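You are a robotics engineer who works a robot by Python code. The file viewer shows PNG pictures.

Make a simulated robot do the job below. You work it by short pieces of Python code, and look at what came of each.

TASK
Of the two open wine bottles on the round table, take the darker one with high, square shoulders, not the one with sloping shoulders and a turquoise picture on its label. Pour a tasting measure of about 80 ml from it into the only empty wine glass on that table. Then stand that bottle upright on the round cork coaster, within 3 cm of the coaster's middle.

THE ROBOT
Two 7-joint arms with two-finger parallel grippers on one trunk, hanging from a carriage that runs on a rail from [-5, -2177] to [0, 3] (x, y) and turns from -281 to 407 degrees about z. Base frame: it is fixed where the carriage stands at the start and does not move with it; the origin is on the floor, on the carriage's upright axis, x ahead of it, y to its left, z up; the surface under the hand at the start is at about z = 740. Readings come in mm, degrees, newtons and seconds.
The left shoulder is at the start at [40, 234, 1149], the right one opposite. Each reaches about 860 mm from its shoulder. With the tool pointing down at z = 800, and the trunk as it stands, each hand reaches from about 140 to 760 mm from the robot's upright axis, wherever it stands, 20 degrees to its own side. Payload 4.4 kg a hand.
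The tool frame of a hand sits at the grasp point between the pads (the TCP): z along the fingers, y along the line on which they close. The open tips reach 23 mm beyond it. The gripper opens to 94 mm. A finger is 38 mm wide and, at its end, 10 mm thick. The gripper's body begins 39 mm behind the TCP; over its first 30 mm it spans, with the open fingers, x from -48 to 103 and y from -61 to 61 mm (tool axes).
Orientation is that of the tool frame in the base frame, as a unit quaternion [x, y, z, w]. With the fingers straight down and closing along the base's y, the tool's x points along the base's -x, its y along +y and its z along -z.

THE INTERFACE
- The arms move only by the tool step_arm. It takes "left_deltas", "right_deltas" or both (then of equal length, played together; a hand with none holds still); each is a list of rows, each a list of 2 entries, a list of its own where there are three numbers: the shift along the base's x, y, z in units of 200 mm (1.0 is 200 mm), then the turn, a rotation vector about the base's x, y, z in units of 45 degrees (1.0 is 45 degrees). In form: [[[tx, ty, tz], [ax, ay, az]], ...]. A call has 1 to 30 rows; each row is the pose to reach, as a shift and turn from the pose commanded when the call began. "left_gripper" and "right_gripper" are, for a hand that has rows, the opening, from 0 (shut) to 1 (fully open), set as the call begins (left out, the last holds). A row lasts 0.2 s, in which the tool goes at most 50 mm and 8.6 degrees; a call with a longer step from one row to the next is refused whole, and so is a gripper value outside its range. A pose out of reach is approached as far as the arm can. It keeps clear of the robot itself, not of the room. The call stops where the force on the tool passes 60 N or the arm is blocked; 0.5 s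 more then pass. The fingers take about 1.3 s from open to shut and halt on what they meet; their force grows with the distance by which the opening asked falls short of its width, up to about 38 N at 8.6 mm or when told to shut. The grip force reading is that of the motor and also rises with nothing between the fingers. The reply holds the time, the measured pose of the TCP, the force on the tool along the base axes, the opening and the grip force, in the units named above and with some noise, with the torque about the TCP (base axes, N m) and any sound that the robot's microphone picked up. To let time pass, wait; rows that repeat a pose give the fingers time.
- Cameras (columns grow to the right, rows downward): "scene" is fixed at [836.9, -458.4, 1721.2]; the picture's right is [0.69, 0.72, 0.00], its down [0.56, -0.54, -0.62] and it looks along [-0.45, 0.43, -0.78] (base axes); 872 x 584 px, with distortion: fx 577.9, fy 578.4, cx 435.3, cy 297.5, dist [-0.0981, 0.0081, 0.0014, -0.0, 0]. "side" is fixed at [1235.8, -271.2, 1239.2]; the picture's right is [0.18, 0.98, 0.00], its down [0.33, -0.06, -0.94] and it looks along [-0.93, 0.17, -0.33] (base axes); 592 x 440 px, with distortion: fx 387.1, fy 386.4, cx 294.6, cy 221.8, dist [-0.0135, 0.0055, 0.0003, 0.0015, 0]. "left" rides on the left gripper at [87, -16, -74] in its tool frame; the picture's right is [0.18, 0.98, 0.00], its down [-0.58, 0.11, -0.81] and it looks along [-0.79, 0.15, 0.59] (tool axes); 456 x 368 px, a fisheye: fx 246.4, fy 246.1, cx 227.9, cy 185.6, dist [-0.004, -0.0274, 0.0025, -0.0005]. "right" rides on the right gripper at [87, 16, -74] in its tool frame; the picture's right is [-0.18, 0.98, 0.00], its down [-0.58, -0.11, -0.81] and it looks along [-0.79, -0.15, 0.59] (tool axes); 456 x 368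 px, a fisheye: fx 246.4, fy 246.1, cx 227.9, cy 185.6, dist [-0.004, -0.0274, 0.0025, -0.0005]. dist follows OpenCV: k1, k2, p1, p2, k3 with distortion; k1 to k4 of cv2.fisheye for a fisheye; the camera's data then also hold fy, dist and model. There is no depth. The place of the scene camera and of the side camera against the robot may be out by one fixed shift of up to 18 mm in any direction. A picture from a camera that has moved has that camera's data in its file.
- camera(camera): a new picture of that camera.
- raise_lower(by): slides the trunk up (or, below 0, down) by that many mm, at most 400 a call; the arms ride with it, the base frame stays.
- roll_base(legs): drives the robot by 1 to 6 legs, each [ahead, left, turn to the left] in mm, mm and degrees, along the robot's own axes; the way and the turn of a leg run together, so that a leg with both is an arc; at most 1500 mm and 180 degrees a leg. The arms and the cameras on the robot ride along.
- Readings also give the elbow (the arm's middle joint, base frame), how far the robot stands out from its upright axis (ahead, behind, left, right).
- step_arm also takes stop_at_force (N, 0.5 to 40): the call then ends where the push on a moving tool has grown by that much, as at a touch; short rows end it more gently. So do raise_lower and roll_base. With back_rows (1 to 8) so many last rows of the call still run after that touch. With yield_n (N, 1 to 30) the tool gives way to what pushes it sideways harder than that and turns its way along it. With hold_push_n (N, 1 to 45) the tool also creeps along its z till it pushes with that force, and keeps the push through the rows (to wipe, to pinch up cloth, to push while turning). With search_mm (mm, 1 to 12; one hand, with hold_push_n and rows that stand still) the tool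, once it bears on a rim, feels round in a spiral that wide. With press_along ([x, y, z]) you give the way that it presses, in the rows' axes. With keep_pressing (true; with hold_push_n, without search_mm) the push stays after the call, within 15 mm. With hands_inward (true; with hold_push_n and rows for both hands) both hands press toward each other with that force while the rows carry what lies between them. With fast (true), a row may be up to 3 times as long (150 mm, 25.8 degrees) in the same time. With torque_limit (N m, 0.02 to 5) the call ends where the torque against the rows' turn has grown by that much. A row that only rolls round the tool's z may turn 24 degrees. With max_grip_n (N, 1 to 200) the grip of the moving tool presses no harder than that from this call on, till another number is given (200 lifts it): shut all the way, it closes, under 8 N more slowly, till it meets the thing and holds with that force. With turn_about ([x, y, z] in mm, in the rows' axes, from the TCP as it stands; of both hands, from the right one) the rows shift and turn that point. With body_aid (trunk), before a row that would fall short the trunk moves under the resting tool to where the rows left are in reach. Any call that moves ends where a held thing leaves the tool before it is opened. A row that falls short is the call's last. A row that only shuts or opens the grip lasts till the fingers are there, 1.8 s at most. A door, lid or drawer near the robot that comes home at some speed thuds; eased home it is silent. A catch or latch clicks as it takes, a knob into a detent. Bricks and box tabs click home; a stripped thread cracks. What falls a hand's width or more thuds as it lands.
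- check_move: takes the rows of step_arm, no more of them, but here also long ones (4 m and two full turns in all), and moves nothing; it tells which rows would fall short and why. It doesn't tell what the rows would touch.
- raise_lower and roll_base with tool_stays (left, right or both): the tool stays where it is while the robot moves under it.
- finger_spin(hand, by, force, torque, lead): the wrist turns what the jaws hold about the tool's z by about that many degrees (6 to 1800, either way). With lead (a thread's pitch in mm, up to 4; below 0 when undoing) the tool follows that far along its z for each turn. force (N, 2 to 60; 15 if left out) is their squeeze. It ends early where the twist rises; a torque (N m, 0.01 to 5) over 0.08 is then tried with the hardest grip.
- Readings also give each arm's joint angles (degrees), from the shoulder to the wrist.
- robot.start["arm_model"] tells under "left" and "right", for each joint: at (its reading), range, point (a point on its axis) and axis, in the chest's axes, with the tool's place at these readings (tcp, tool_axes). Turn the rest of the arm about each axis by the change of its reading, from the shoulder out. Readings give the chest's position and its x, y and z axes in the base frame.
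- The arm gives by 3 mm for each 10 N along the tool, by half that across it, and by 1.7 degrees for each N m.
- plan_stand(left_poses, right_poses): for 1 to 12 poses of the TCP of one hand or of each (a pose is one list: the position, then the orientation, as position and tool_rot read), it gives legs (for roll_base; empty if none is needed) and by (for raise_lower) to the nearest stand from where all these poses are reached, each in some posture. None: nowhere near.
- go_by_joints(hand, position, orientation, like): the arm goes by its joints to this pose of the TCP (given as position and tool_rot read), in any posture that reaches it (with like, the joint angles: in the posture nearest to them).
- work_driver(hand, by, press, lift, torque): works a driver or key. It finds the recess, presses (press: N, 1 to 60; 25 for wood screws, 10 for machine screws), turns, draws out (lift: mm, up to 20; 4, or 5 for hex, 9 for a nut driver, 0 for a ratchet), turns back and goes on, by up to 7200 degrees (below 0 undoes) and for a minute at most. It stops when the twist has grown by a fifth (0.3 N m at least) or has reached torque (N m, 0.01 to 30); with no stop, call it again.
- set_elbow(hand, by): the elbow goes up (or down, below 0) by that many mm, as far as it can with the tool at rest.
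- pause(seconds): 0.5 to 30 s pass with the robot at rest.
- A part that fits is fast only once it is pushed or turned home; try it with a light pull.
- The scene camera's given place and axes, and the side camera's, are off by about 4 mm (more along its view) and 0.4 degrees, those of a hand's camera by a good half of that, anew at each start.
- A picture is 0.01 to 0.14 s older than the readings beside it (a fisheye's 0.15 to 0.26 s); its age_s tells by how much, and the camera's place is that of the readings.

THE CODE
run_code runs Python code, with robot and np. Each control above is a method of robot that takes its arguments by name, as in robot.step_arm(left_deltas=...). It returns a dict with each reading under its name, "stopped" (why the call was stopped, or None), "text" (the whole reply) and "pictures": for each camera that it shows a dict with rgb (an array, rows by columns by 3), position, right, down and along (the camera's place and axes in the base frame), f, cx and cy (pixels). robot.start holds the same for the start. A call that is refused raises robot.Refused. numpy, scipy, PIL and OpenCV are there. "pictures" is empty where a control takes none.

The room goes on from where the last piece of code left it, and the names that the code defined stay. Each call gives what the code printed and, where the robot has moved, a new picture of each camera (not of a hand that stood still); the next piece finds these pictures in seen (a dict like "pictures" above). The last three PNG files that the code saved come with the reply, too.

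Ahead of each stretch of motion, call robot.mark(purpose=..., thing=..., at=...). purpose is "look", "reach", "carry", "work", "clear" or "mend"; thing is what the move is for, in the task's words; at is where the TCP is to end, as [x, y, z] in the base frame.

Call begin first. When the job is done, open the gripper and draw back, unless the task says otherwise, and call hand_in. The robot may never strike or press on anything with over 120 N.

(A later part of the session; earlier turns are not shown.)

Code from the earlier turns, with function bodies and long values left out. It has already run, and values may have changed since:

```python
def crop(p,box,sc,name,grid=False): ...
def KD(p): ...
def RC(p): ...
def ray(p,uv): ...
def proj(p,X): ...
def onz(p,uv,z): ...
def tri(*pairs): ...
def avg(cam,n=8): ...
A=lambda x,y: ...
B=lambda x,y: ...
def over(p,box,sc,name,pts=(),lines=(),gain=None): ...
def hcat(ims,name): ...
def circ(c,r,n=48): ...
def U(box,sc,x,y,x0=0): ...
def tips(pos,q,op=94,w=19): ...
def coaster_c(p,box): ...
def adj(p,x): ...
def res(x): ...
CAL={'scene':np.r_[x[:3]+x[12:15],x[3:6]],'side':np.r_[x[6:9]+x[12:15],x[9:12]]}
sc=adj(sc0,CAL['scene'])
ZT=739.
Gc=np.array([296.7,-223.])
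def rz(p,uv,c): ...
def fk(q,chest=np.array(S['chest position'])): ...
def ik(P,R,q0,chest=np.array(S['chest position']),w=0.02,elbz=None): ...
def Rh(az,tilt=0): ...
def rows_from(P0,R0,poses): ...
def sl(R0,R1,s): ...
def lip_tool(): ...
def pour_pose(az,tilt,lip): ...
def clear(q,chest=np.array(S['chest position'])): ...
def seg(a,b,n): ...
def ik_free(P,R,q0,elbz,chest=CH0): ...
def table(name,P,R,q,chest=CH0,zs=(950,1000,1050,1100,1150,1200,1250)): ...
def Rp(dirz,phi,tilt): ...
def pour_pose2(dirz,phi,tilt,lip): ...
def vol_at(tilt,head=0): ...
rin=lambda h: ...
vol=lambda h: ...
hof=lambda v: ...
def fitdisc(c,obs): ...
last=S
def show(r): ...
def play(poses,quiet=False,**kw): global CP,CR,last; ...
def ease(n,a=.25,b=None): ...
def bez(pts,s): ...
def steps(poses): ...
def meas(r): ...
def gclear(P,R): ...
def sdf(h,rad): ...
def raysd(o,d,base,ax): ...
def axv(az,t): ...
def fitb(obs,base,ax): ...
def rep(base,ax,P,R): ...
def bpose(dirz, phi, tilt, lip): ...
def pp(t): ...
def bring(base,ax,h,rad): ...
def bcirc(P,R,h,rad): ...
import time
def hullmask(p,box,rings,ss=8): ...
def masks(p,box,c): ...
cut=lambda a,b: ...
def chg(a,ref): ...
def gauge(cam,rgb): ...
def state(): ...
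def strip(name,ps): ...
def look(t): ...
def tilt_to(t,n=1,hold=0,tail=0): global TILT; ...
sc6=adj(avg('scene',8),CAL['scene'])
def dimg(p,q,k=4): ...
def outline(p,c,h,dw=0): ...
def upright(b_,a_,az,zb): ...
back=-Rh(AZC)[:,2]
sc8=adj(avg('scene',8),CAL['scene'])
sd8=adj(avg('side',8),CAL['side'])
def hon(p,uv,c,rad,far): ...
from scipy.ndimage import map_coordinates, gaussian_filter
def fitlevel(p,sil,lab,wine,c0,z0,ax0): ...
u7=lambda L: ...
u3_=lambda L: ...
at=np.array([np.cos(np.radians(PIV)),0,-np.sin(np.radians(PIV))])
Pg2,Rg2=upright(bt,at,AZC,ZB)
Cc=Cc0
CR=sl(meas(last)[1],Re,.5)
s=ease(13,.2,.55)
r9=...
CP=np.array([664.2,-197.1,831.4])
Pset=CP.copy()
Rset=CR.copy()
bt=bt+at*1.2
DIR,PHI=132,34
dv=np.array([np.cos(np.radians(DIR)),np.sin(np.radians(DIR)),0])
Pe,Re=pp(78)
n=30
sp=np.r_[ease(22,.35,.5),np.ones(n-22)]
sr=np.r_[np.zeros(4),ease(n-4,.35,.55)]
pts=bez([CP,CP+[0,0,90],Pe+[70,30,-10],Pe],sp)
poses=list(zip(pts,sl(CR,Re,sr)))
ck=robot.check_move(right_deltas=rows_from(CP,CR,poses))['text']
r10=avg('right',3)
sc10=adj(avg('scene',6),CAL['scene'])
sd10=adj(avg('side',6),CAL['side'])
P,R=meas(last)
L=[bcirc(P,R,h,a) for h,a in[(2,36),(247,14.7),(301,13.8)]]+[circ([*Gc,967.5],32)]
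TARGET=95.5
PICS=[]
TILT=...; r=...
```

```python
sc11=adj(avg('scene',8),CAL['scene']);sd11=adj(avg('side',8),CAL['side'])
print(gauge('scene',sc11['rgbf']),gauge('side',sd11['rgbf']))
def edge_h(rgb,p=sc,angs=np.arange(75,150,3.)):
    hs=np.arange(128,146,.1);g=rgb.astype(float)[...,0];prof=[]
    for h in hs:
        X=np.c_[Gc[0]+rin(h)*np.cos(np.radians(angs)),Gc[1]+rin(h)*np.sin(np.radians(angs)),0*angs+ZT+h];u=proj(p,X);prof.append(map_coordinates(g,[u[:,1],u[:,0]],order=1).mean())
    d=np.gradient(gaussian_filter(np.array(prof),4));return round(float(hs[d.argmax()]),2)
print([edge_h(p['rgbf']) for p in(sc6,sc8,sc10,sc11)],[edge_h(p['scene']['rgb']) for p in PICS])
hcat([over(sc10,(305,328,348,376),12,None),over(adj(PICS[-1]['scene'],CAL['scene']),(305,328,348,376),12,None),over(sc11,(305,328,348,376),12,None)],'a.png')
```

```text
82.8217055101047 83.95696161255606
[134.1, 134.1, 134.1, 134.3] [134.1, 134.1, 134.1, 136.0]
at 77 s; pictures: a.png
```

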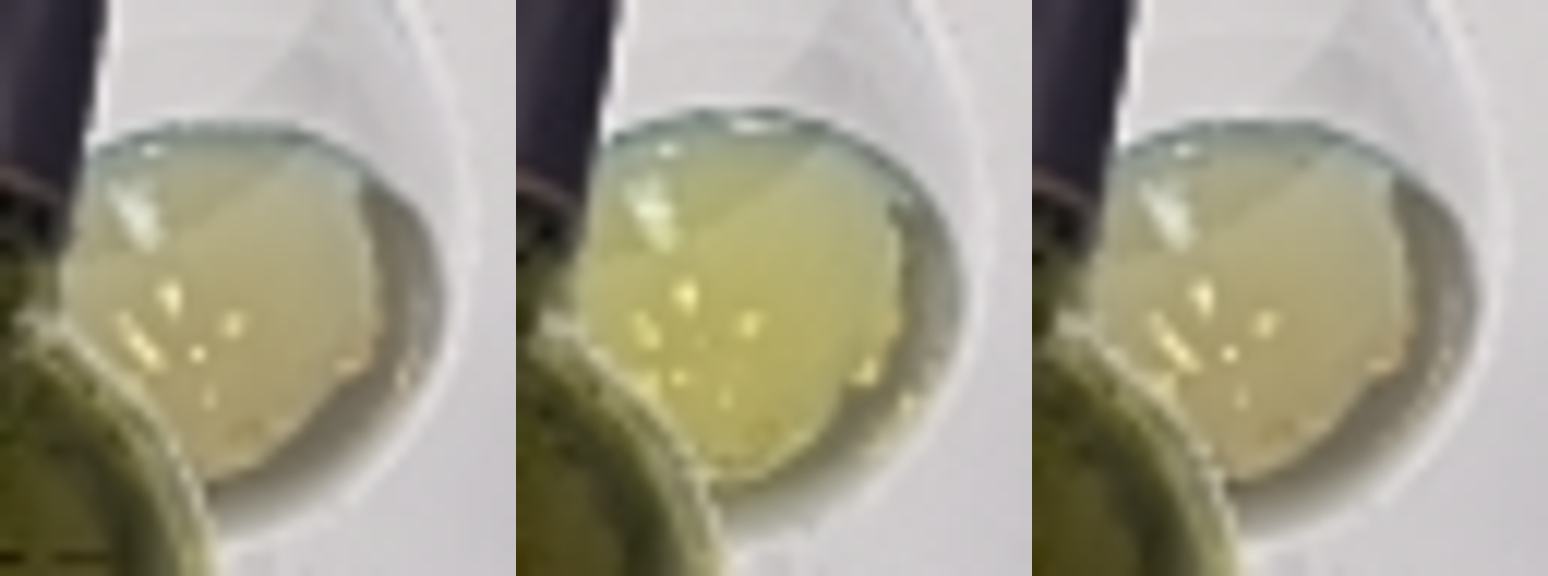

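```python
LOG=[];PICS=[]
try:
    r=tilt_to(86.6,11)
    V=np.mean(LOG[-1][2:]);hold=int(np.clip(round((99-V)/2.5/.2),0,7))
    tilt_to(79,4,hold=0 if last['stopped'] else hold,tail=3);print(hold)
except Exception as e:
    print('ERR',repr(e));play([pp(83),pp(81),pp(79)]);TILT=79.
time.sleep(1.5)
sc12=adj(avg('scene',8),CAL['scene']);sd12=adj(avg('side',8),CAL['side'])
print(gauge('scene',sc12['rgbf']),gauge('side',sd12['rgbf']),edge_h(sc12['rgbf']))
strip('a.png',PICS+[{'scene':sc12,'side':sd12}])
```

```text
[79.7 86.6 92.1 92.1]
    [-0.6, -0.3, -9.9] [-0.18, -0.1, -0.01] 86.49 {}
[83.9 79.  94.4 85.1]
    [0.3, 0.9, -9.8] [-0.15, -0.07, -0.04] 78.87 {'right_mean force': [-0.14, 0.14, -9.72]}
7
87.39879533607694 85.09815665642815 134.8
at 85 s; pictures: scene, side, a.png
```

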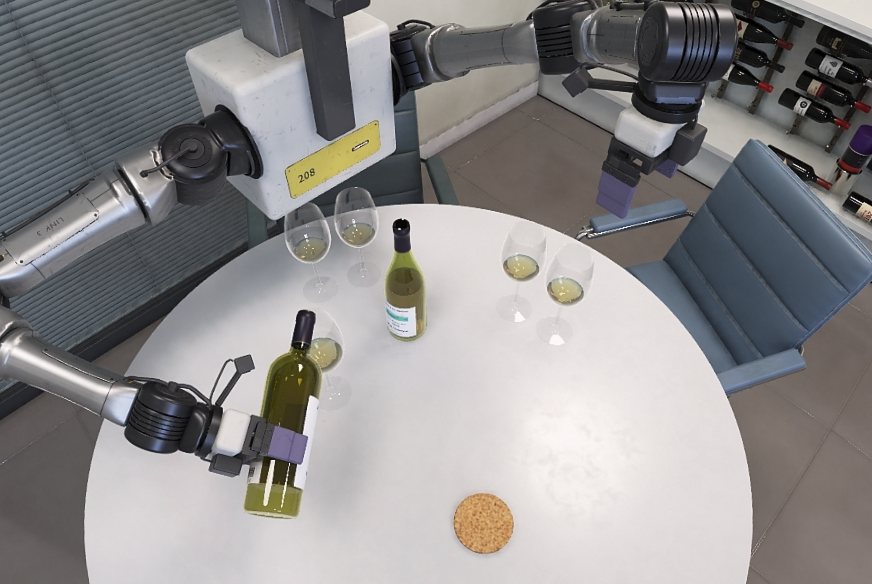

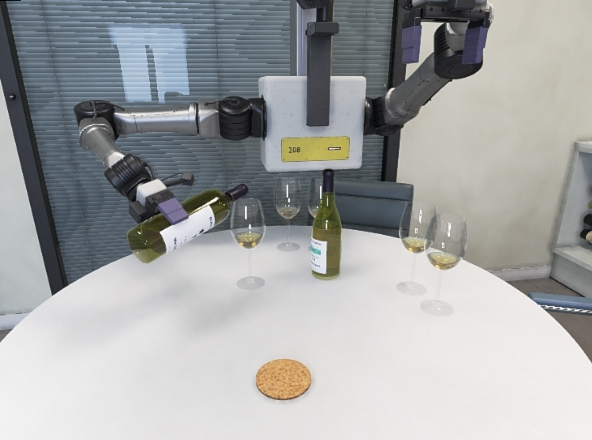

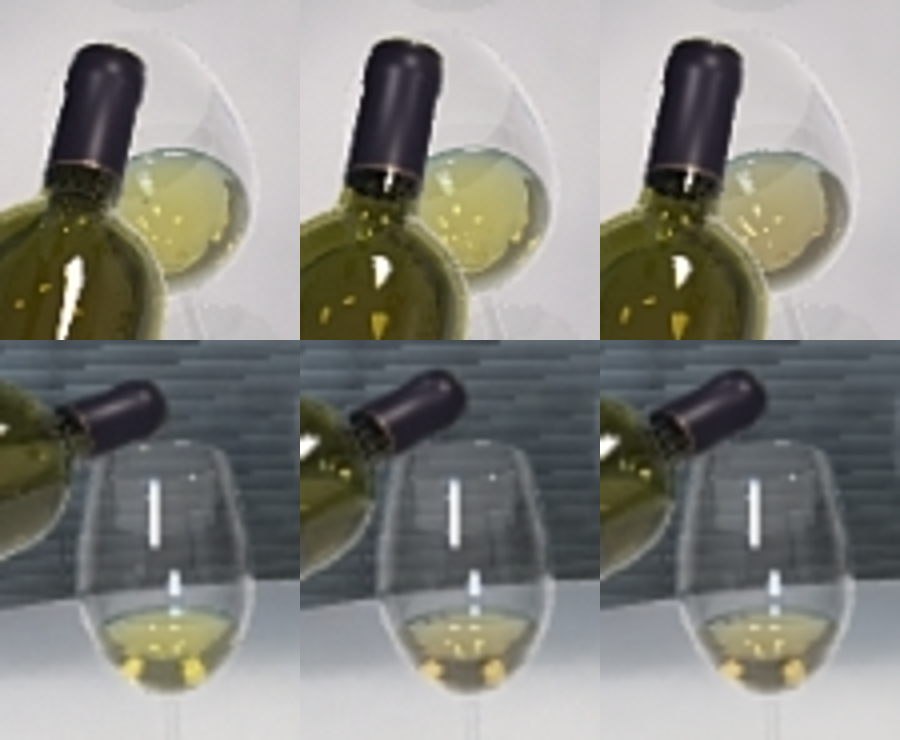

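```python
e0=edge_h(PICS[-1]['scene']['rgb']);g0=94.4;print(e0,edge_h(PICS[0]['scene']['rgb']))
def go_t(t,n=1,hold=0,tail=0):
    global TILT
    ts=[TILT]*hold+list(TILT+(t-TILT)*(ease(n,.25,.5) if n>1 else np.ones(1)))+[t]*tail
    r=play([pp(a) for a in ts],quiet=True);TILT=t;return r
seq=[];SP=[]
try:
    r=go_t(86.9,11);stop=False
    for it in range(6):
        for k in range(3):
            p=robot.camera(camera='scene')['pictures']['scene'];SP.append(p)
            a=max(0,.5*((edge_h(p['rgb'])-e0)*4.4+(gauge('scene',p['rgb'])-g0)*.94));seq.append(a)
            rate=max(0,(a-(seq[-3] if len(seq)>2 else 0))/(1.0 if k==2 or it==0 else 2.0))
            print(r['t'],round(TILT,2),round(a,1),round(rate,1))
            if a>=3 and a+1.2*rate>=8.5: stop=True;break
        if stop or r['stopped']:break
        if rate<1.5: r=go_t(TILT+.15)
    r=go_t(79,4,tail=3)
except Exception as e:
    print('ERR',repr(e));play([pp(83),pp(81),pp(79)]);TILT=79.
time.sleep(1.5)
sc13=adj(avg('scene',8),CAL['scene']);sd13=adj(avg('side',8),CAL['side'])
print(gauge('scene',sc13['rgbf']),gauge('side',sd13['rgbf']),edge_h(sc13['rgbf']),last.get('right_mean force'))
hcat([over(p,(300,320,350,380),4,None) for p in SP[-7:]+[sc13]],'a.png')
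over(dimg(sd13,sd10,5),(150,170,320,330),6,'b.png')
```

```text
136.6 136.2
87.1 86.9 0.0 0.0
87.1 86.9 2.0 2.0
87.1 86.9 2.2 2.2
87.1 86.9 3.2 0.6
87.1 86.9 4.5 1.1
87.1 86.9 4.7 1.4
91.0 87.05 5.4 0.4
91.0 87.05 6.9 1.1
91.0 87.05 7.2 1.8
96.83336097162405 95.63435361950201 136.9 [0.08, -0.05, -10.11]
at 95 s; pictures: scene, side, a.png, b.png
```

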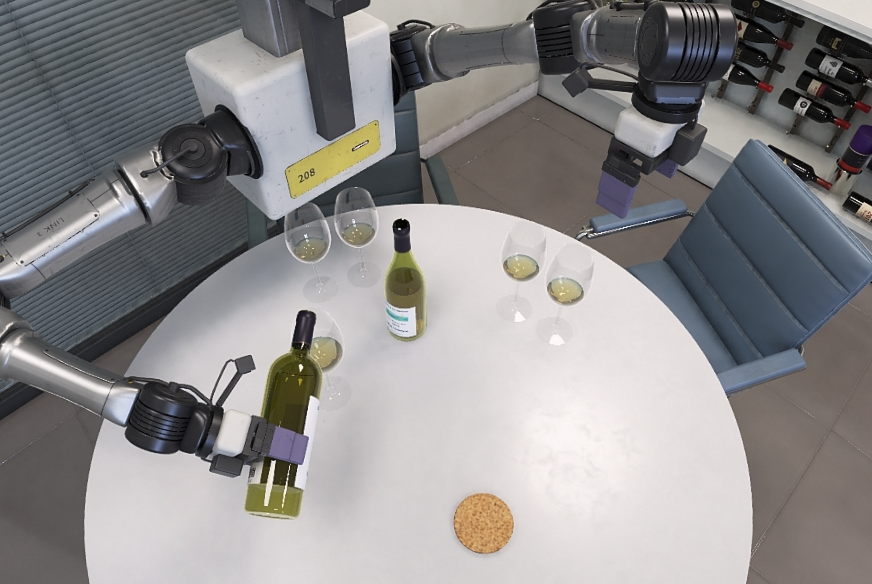

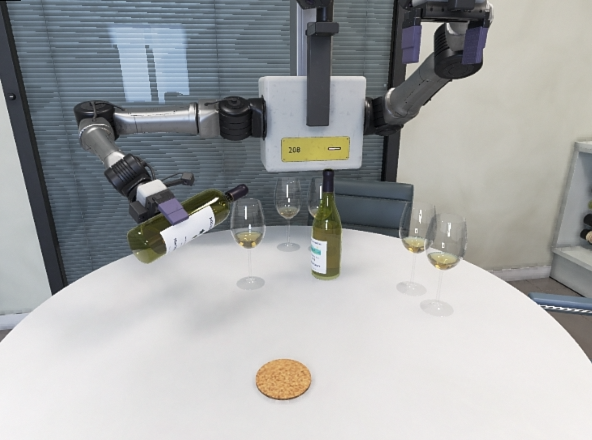

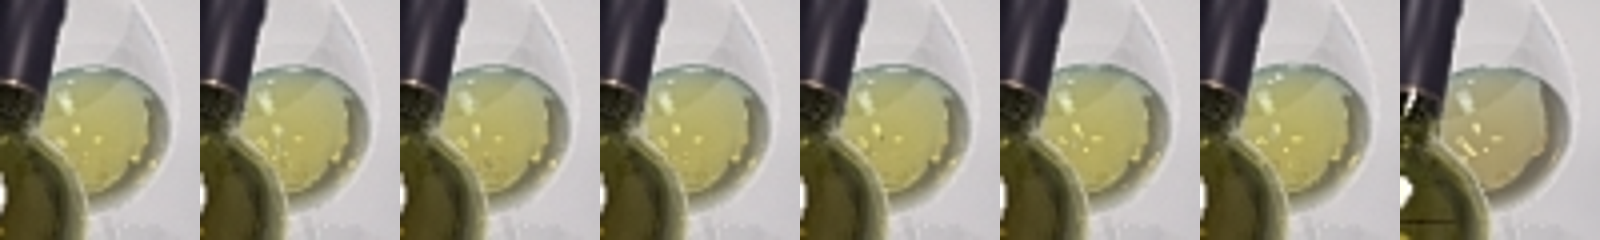

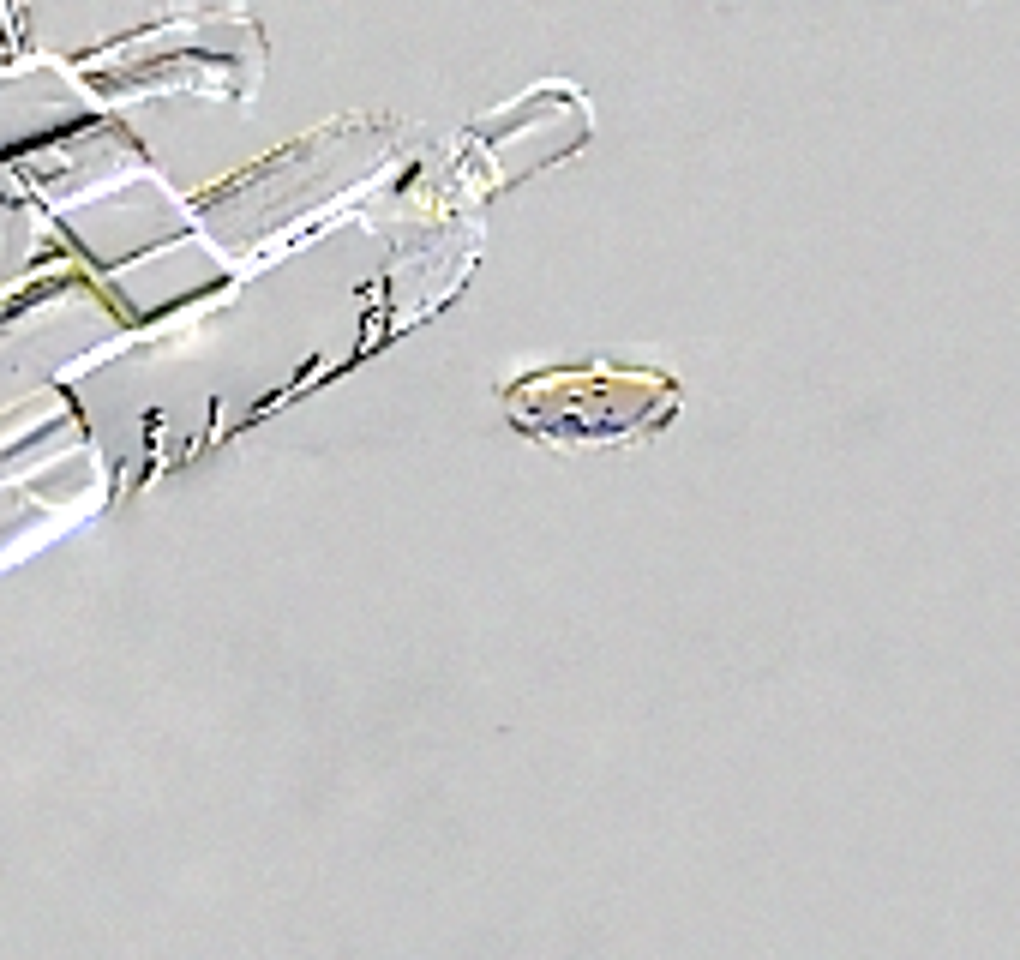

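```python
Pe=Pset+[1.5,.5,10]
n=28;sr=np.r_[ease(19,.35,.35),np.ones(n-19)];sp=ease(n,.5,.4)
pts=bez([CP,CP+[60,-5,0],Pe+[-10,-8,110],Pe],sp);poses=list(zip(pts,sl(CR,Rset,sr)))
print(steps(poses),[float(gclear(*p)) for p in poses[:8]])
ck=robot.check_move(right_deltas=rows_from(CP,CR,poses))['text'];print(ck)
robot.mark(purpose='carry',thing='the darker wine bottle, onto the round cork coaster',at=(Pe-[0,0,10]).round(1).tolist())
if 'every row' in ck and min(gclear(*p) for p in poses)>10:
    r=play(poses)
    if not r['stopped'] and r['right_force'][2]<-8:
        r=play([(CP-[0,0,z],CR) for z in(3,6,8,10,11.5,13,14.5,16)],stop_at_force=7,quiet=True)
```

```text
(np.float64(22.6), np.float64(6.4)) [17.1, 22.1, 30.4, 42.2, 57.5, 72.6, 86.6, 101.0]
every row is in reach
t 101.6 stop None pos [666.7, -196.3, 840.9] cmd [ 665.7 -196.6  841.4] roterr [ 0.06  0.05 -0.08]
  F [-0.4, -0.1, -9.4] T [-0.02, 0.01, 0.02] open 78.1 38.3 q [57.2, 33.1, -75.7, 50.8, -9.2, 55.3, -112.1] elb [321.9, -413.2, 976.3] chest [-1.6, 0.9, 1148.9]
t: 103.7
left_position: [614.6, 76.3, 1296.6]
left_tool_rot: [0.0, 1.0, 0.0, -0.001]
left_force: [0.0, -0.2, 0.1]
left_wrist_torque: [-0.01, -0.01, -0.03]
left_opening: 93.9
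left_gripper_force: 0.0
left_joint angles: [115.5, 6.8, -82.3, 44.4, 101.2, -115.1, 41.9]
left_elbow: [377.7, 249.9, 1313.4]
right_position: [666.9, -196.7, 833.8]
right_tool_rot: [0.593, 0.428, 0.552, -0.401]
right_force: [1.6, 0.2, -5.7]
right_wrist_torque: [0.02, 0.04, -0.02]
right_opening: 78.1
right_gripper_force: 38.0
right_joint angles: [56.4, 32.2, -75.2, 49.1, -9.4, 56.3, -112.9]
right_elbow: [319.9, -404.4, 970.2]
right joints allow a turn about the tool's z of: [310.0, -70.0]
trunk travel left (down, up): [-286.0, 484.0]
robot x, y, heading: [1.8, 2.8, 0.1]
stands out: [721.0, 94.0, 324.0, 480.0]
chest position: [-1.2, 0.8, 1148.9]
chest axes: [[1.0, 0.0, -0.0004], [0.0, 1.0, 0.0001], [0.0004, -0.0001, 1.0]]
stopped in row 8 (right hand): the force on the tool changed by as much as was asked; the commanded pose now lies on the row's line, as far along as the tool got
at 104 s; pictures: scene, right, side
```

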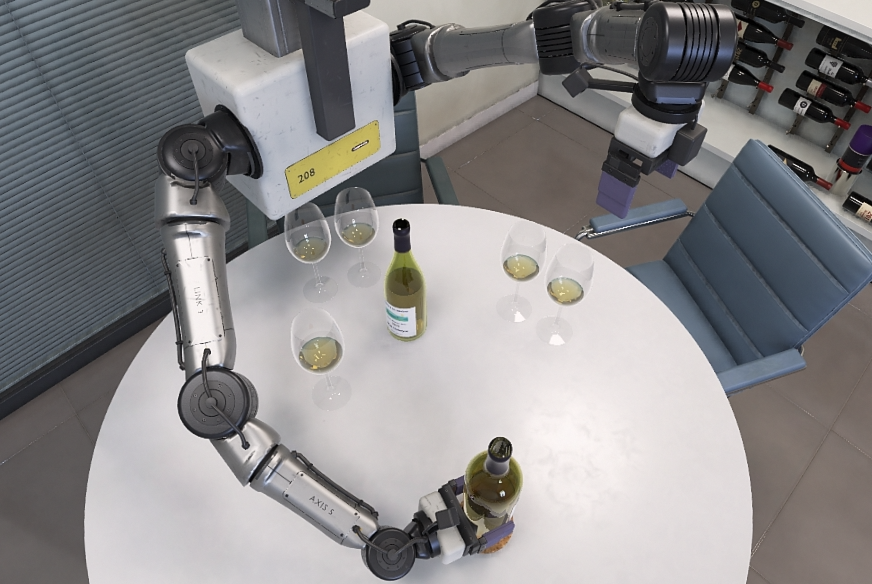

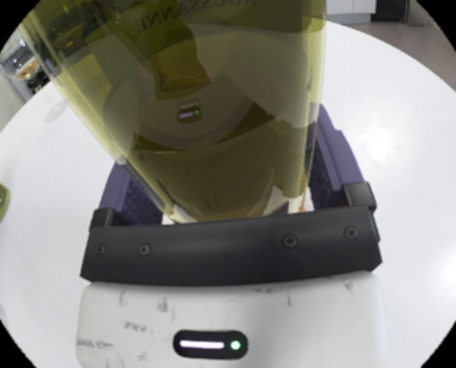

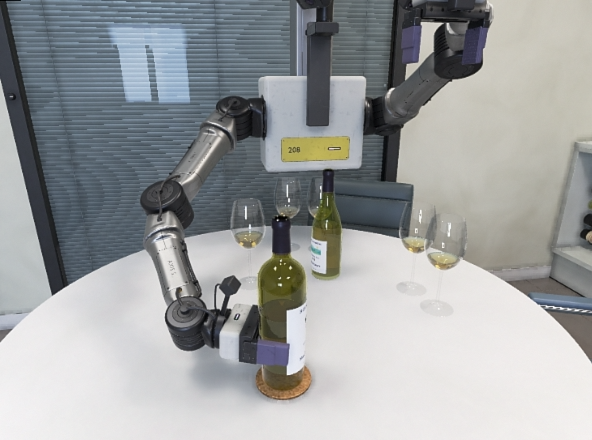

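```python
CR=Rset.copy();Pend=CP+145*back+[0,0,90]
robot.mark(purpose='clear',thing='the darker wine bottle on the cork coaster',at=Pend.round(1).tolist())
r=play([(CP+[0,0,-1.],CR)]*3,right_gripper=1.0)
if r['right_opening']>92 and not r['stopped']:
    s=ease(10,.45,.3);pts=bez([CP,CP+60*back+[0,0,4],CP+120*back+[0,0,20],Pend],s)
    r=play([(p,CR) for p in pts])
sc14=adj(avg('scene',8),CAL['scene']);sd14=adj(avg('side',8),CAL['side'])
print(gauge('scene',sc14['rgbf']),edge_h(sc14['rgbf']))
L=[circ([*Cc,744+h],a) for h,a in[(0,50),(2,36),(301,13.8)]]
hcat([over(sc14,(440,420,560,570),6,None,lines=L,gain=(0,210)),over(sd14,(240,200,330,410),5,None,lines=L,gain=(0,210))],'a.png')
over(dimg(sc14,sc8,5),(220,170,660,580),3,'b.png')
hcat([over(sd8,(252,280,312,335),13,None,gain=(30,150)),over(sd14,(252,280,312,335),13,None,gain=(30,150))],'c.png')
```

```text
t 105.0 stop None pos [665.5, -196.5, 829.9] cmd [ 666.9 -196.7  832.8] roterr [ 0.13  0.1  -0.15]
  F [-0.4, -0.6, 0.5] T [0.01, 0.01, -0.01] open 93.8 0.0 q [56.2, 32.1, -75.1, 48.8, -9.4, 56.4, -113.1] elb [318.4, -407.2, 970.0] chest [-0.2, 0.3, 1148.7]
t 107.5 stop None pos [621.2, -332.9, 920.4] cmd [ 622.1 -334.6  923.8] roterr [0.02 0.12 0.1 ]
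  F [-0.5, -0.1, -0.1] T [0.01, -0.02, -0.01] open 93.8 0.0 q [58.9, 52.6, -73.6, 63.9, -8.8, 61.6, -105.8] elb [259.4, -511.4, 1028.9] chest [-0.6, 0.6, 1150.1]
96.83336097162405 136.7
at 107 s; pictures: scene, right, side, a.png, b.png, c.png
```

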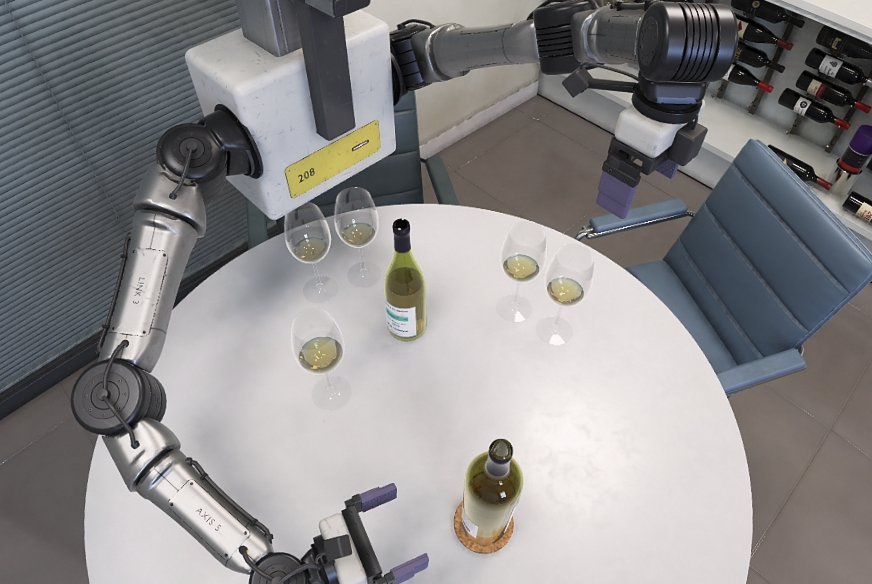

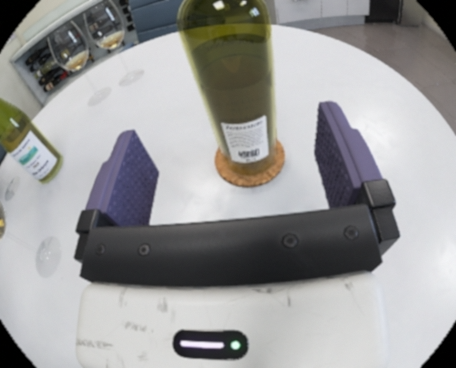

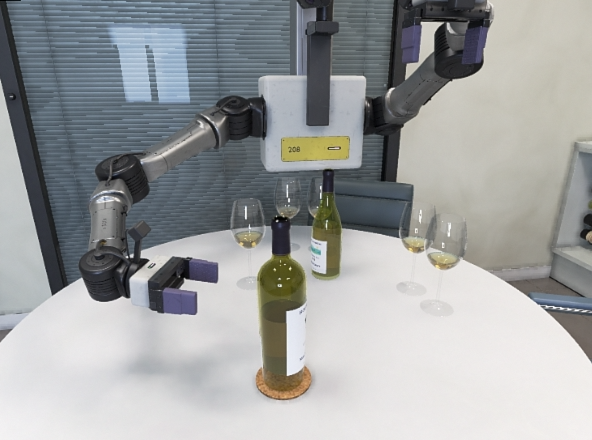

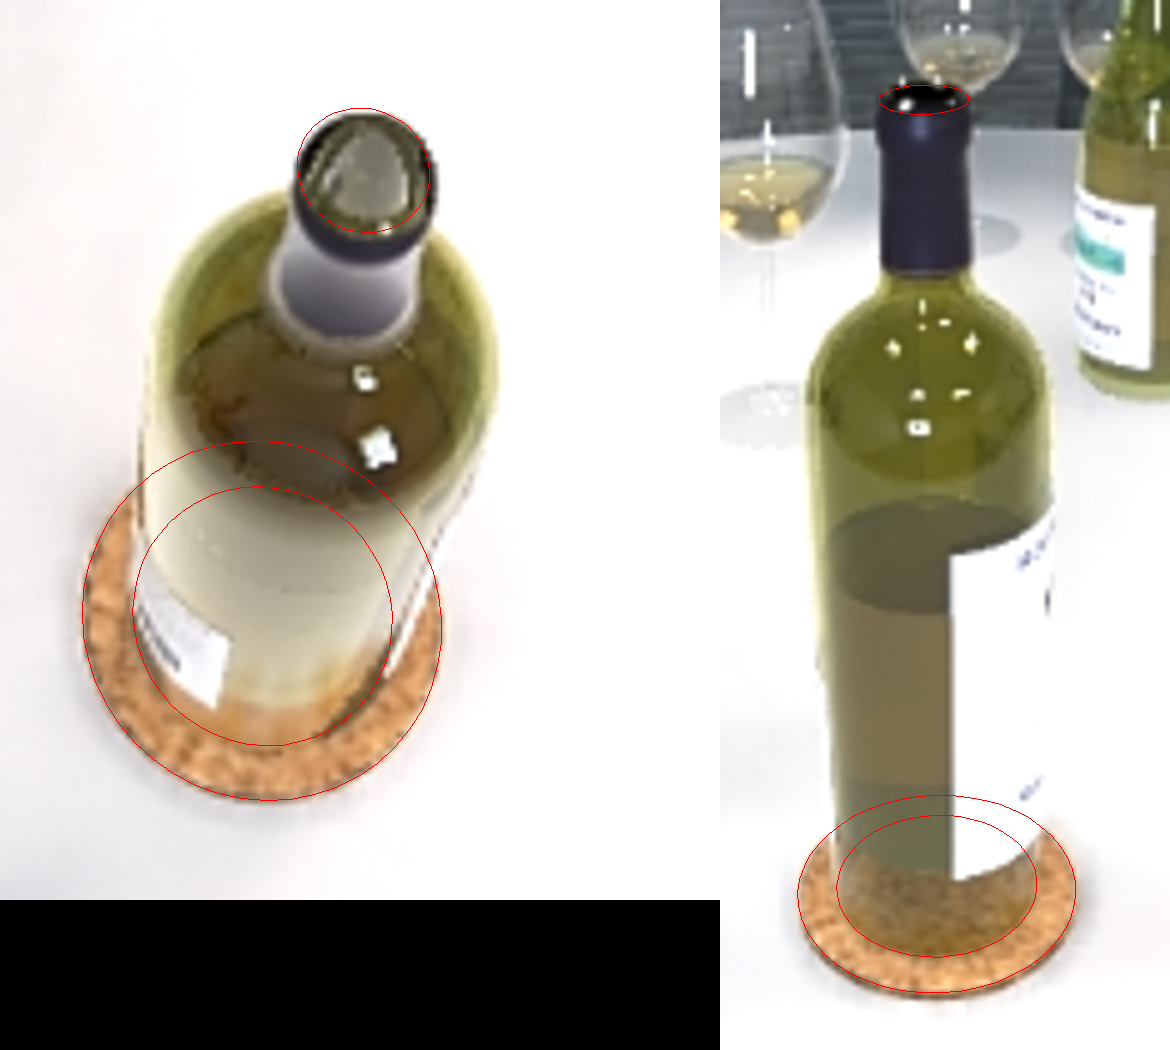

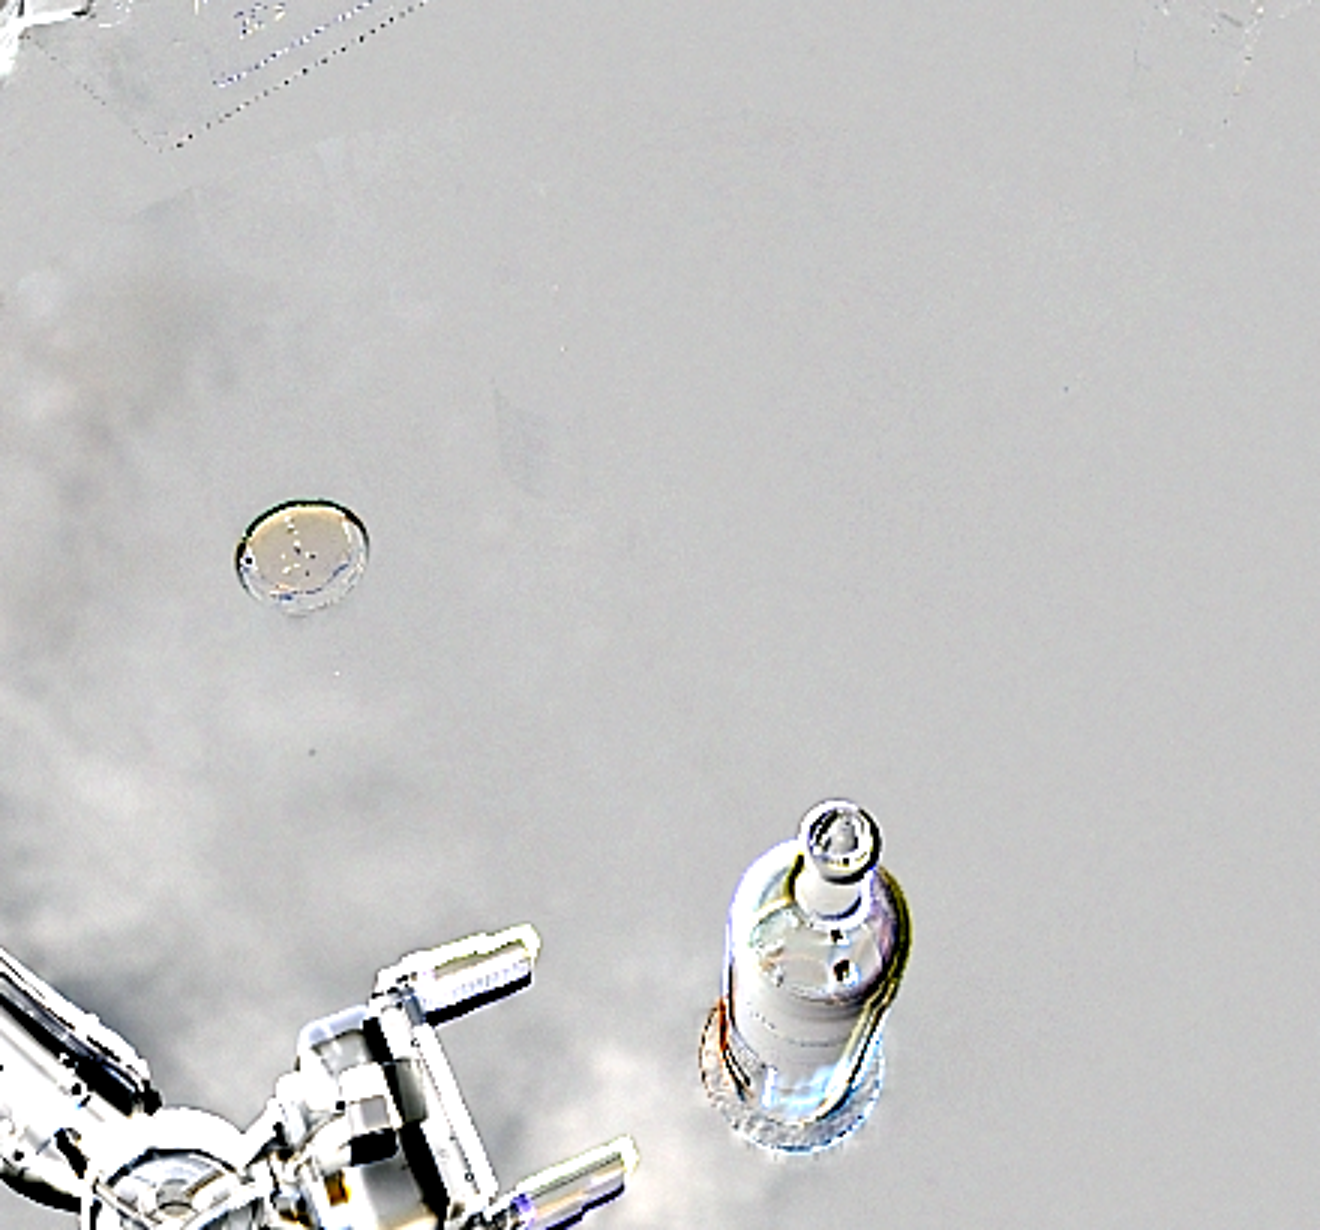

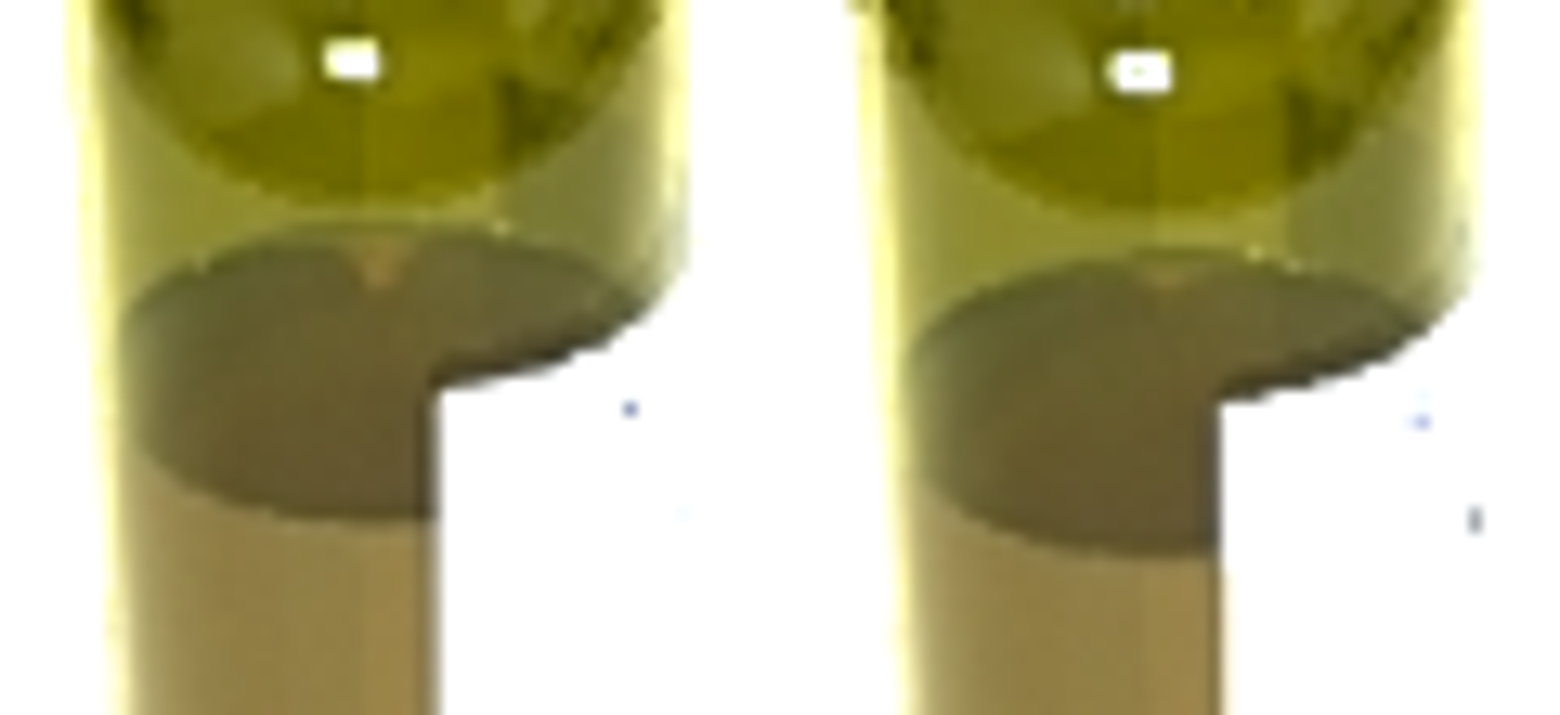

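Request:
hand_in()

```text
Handed in.
```

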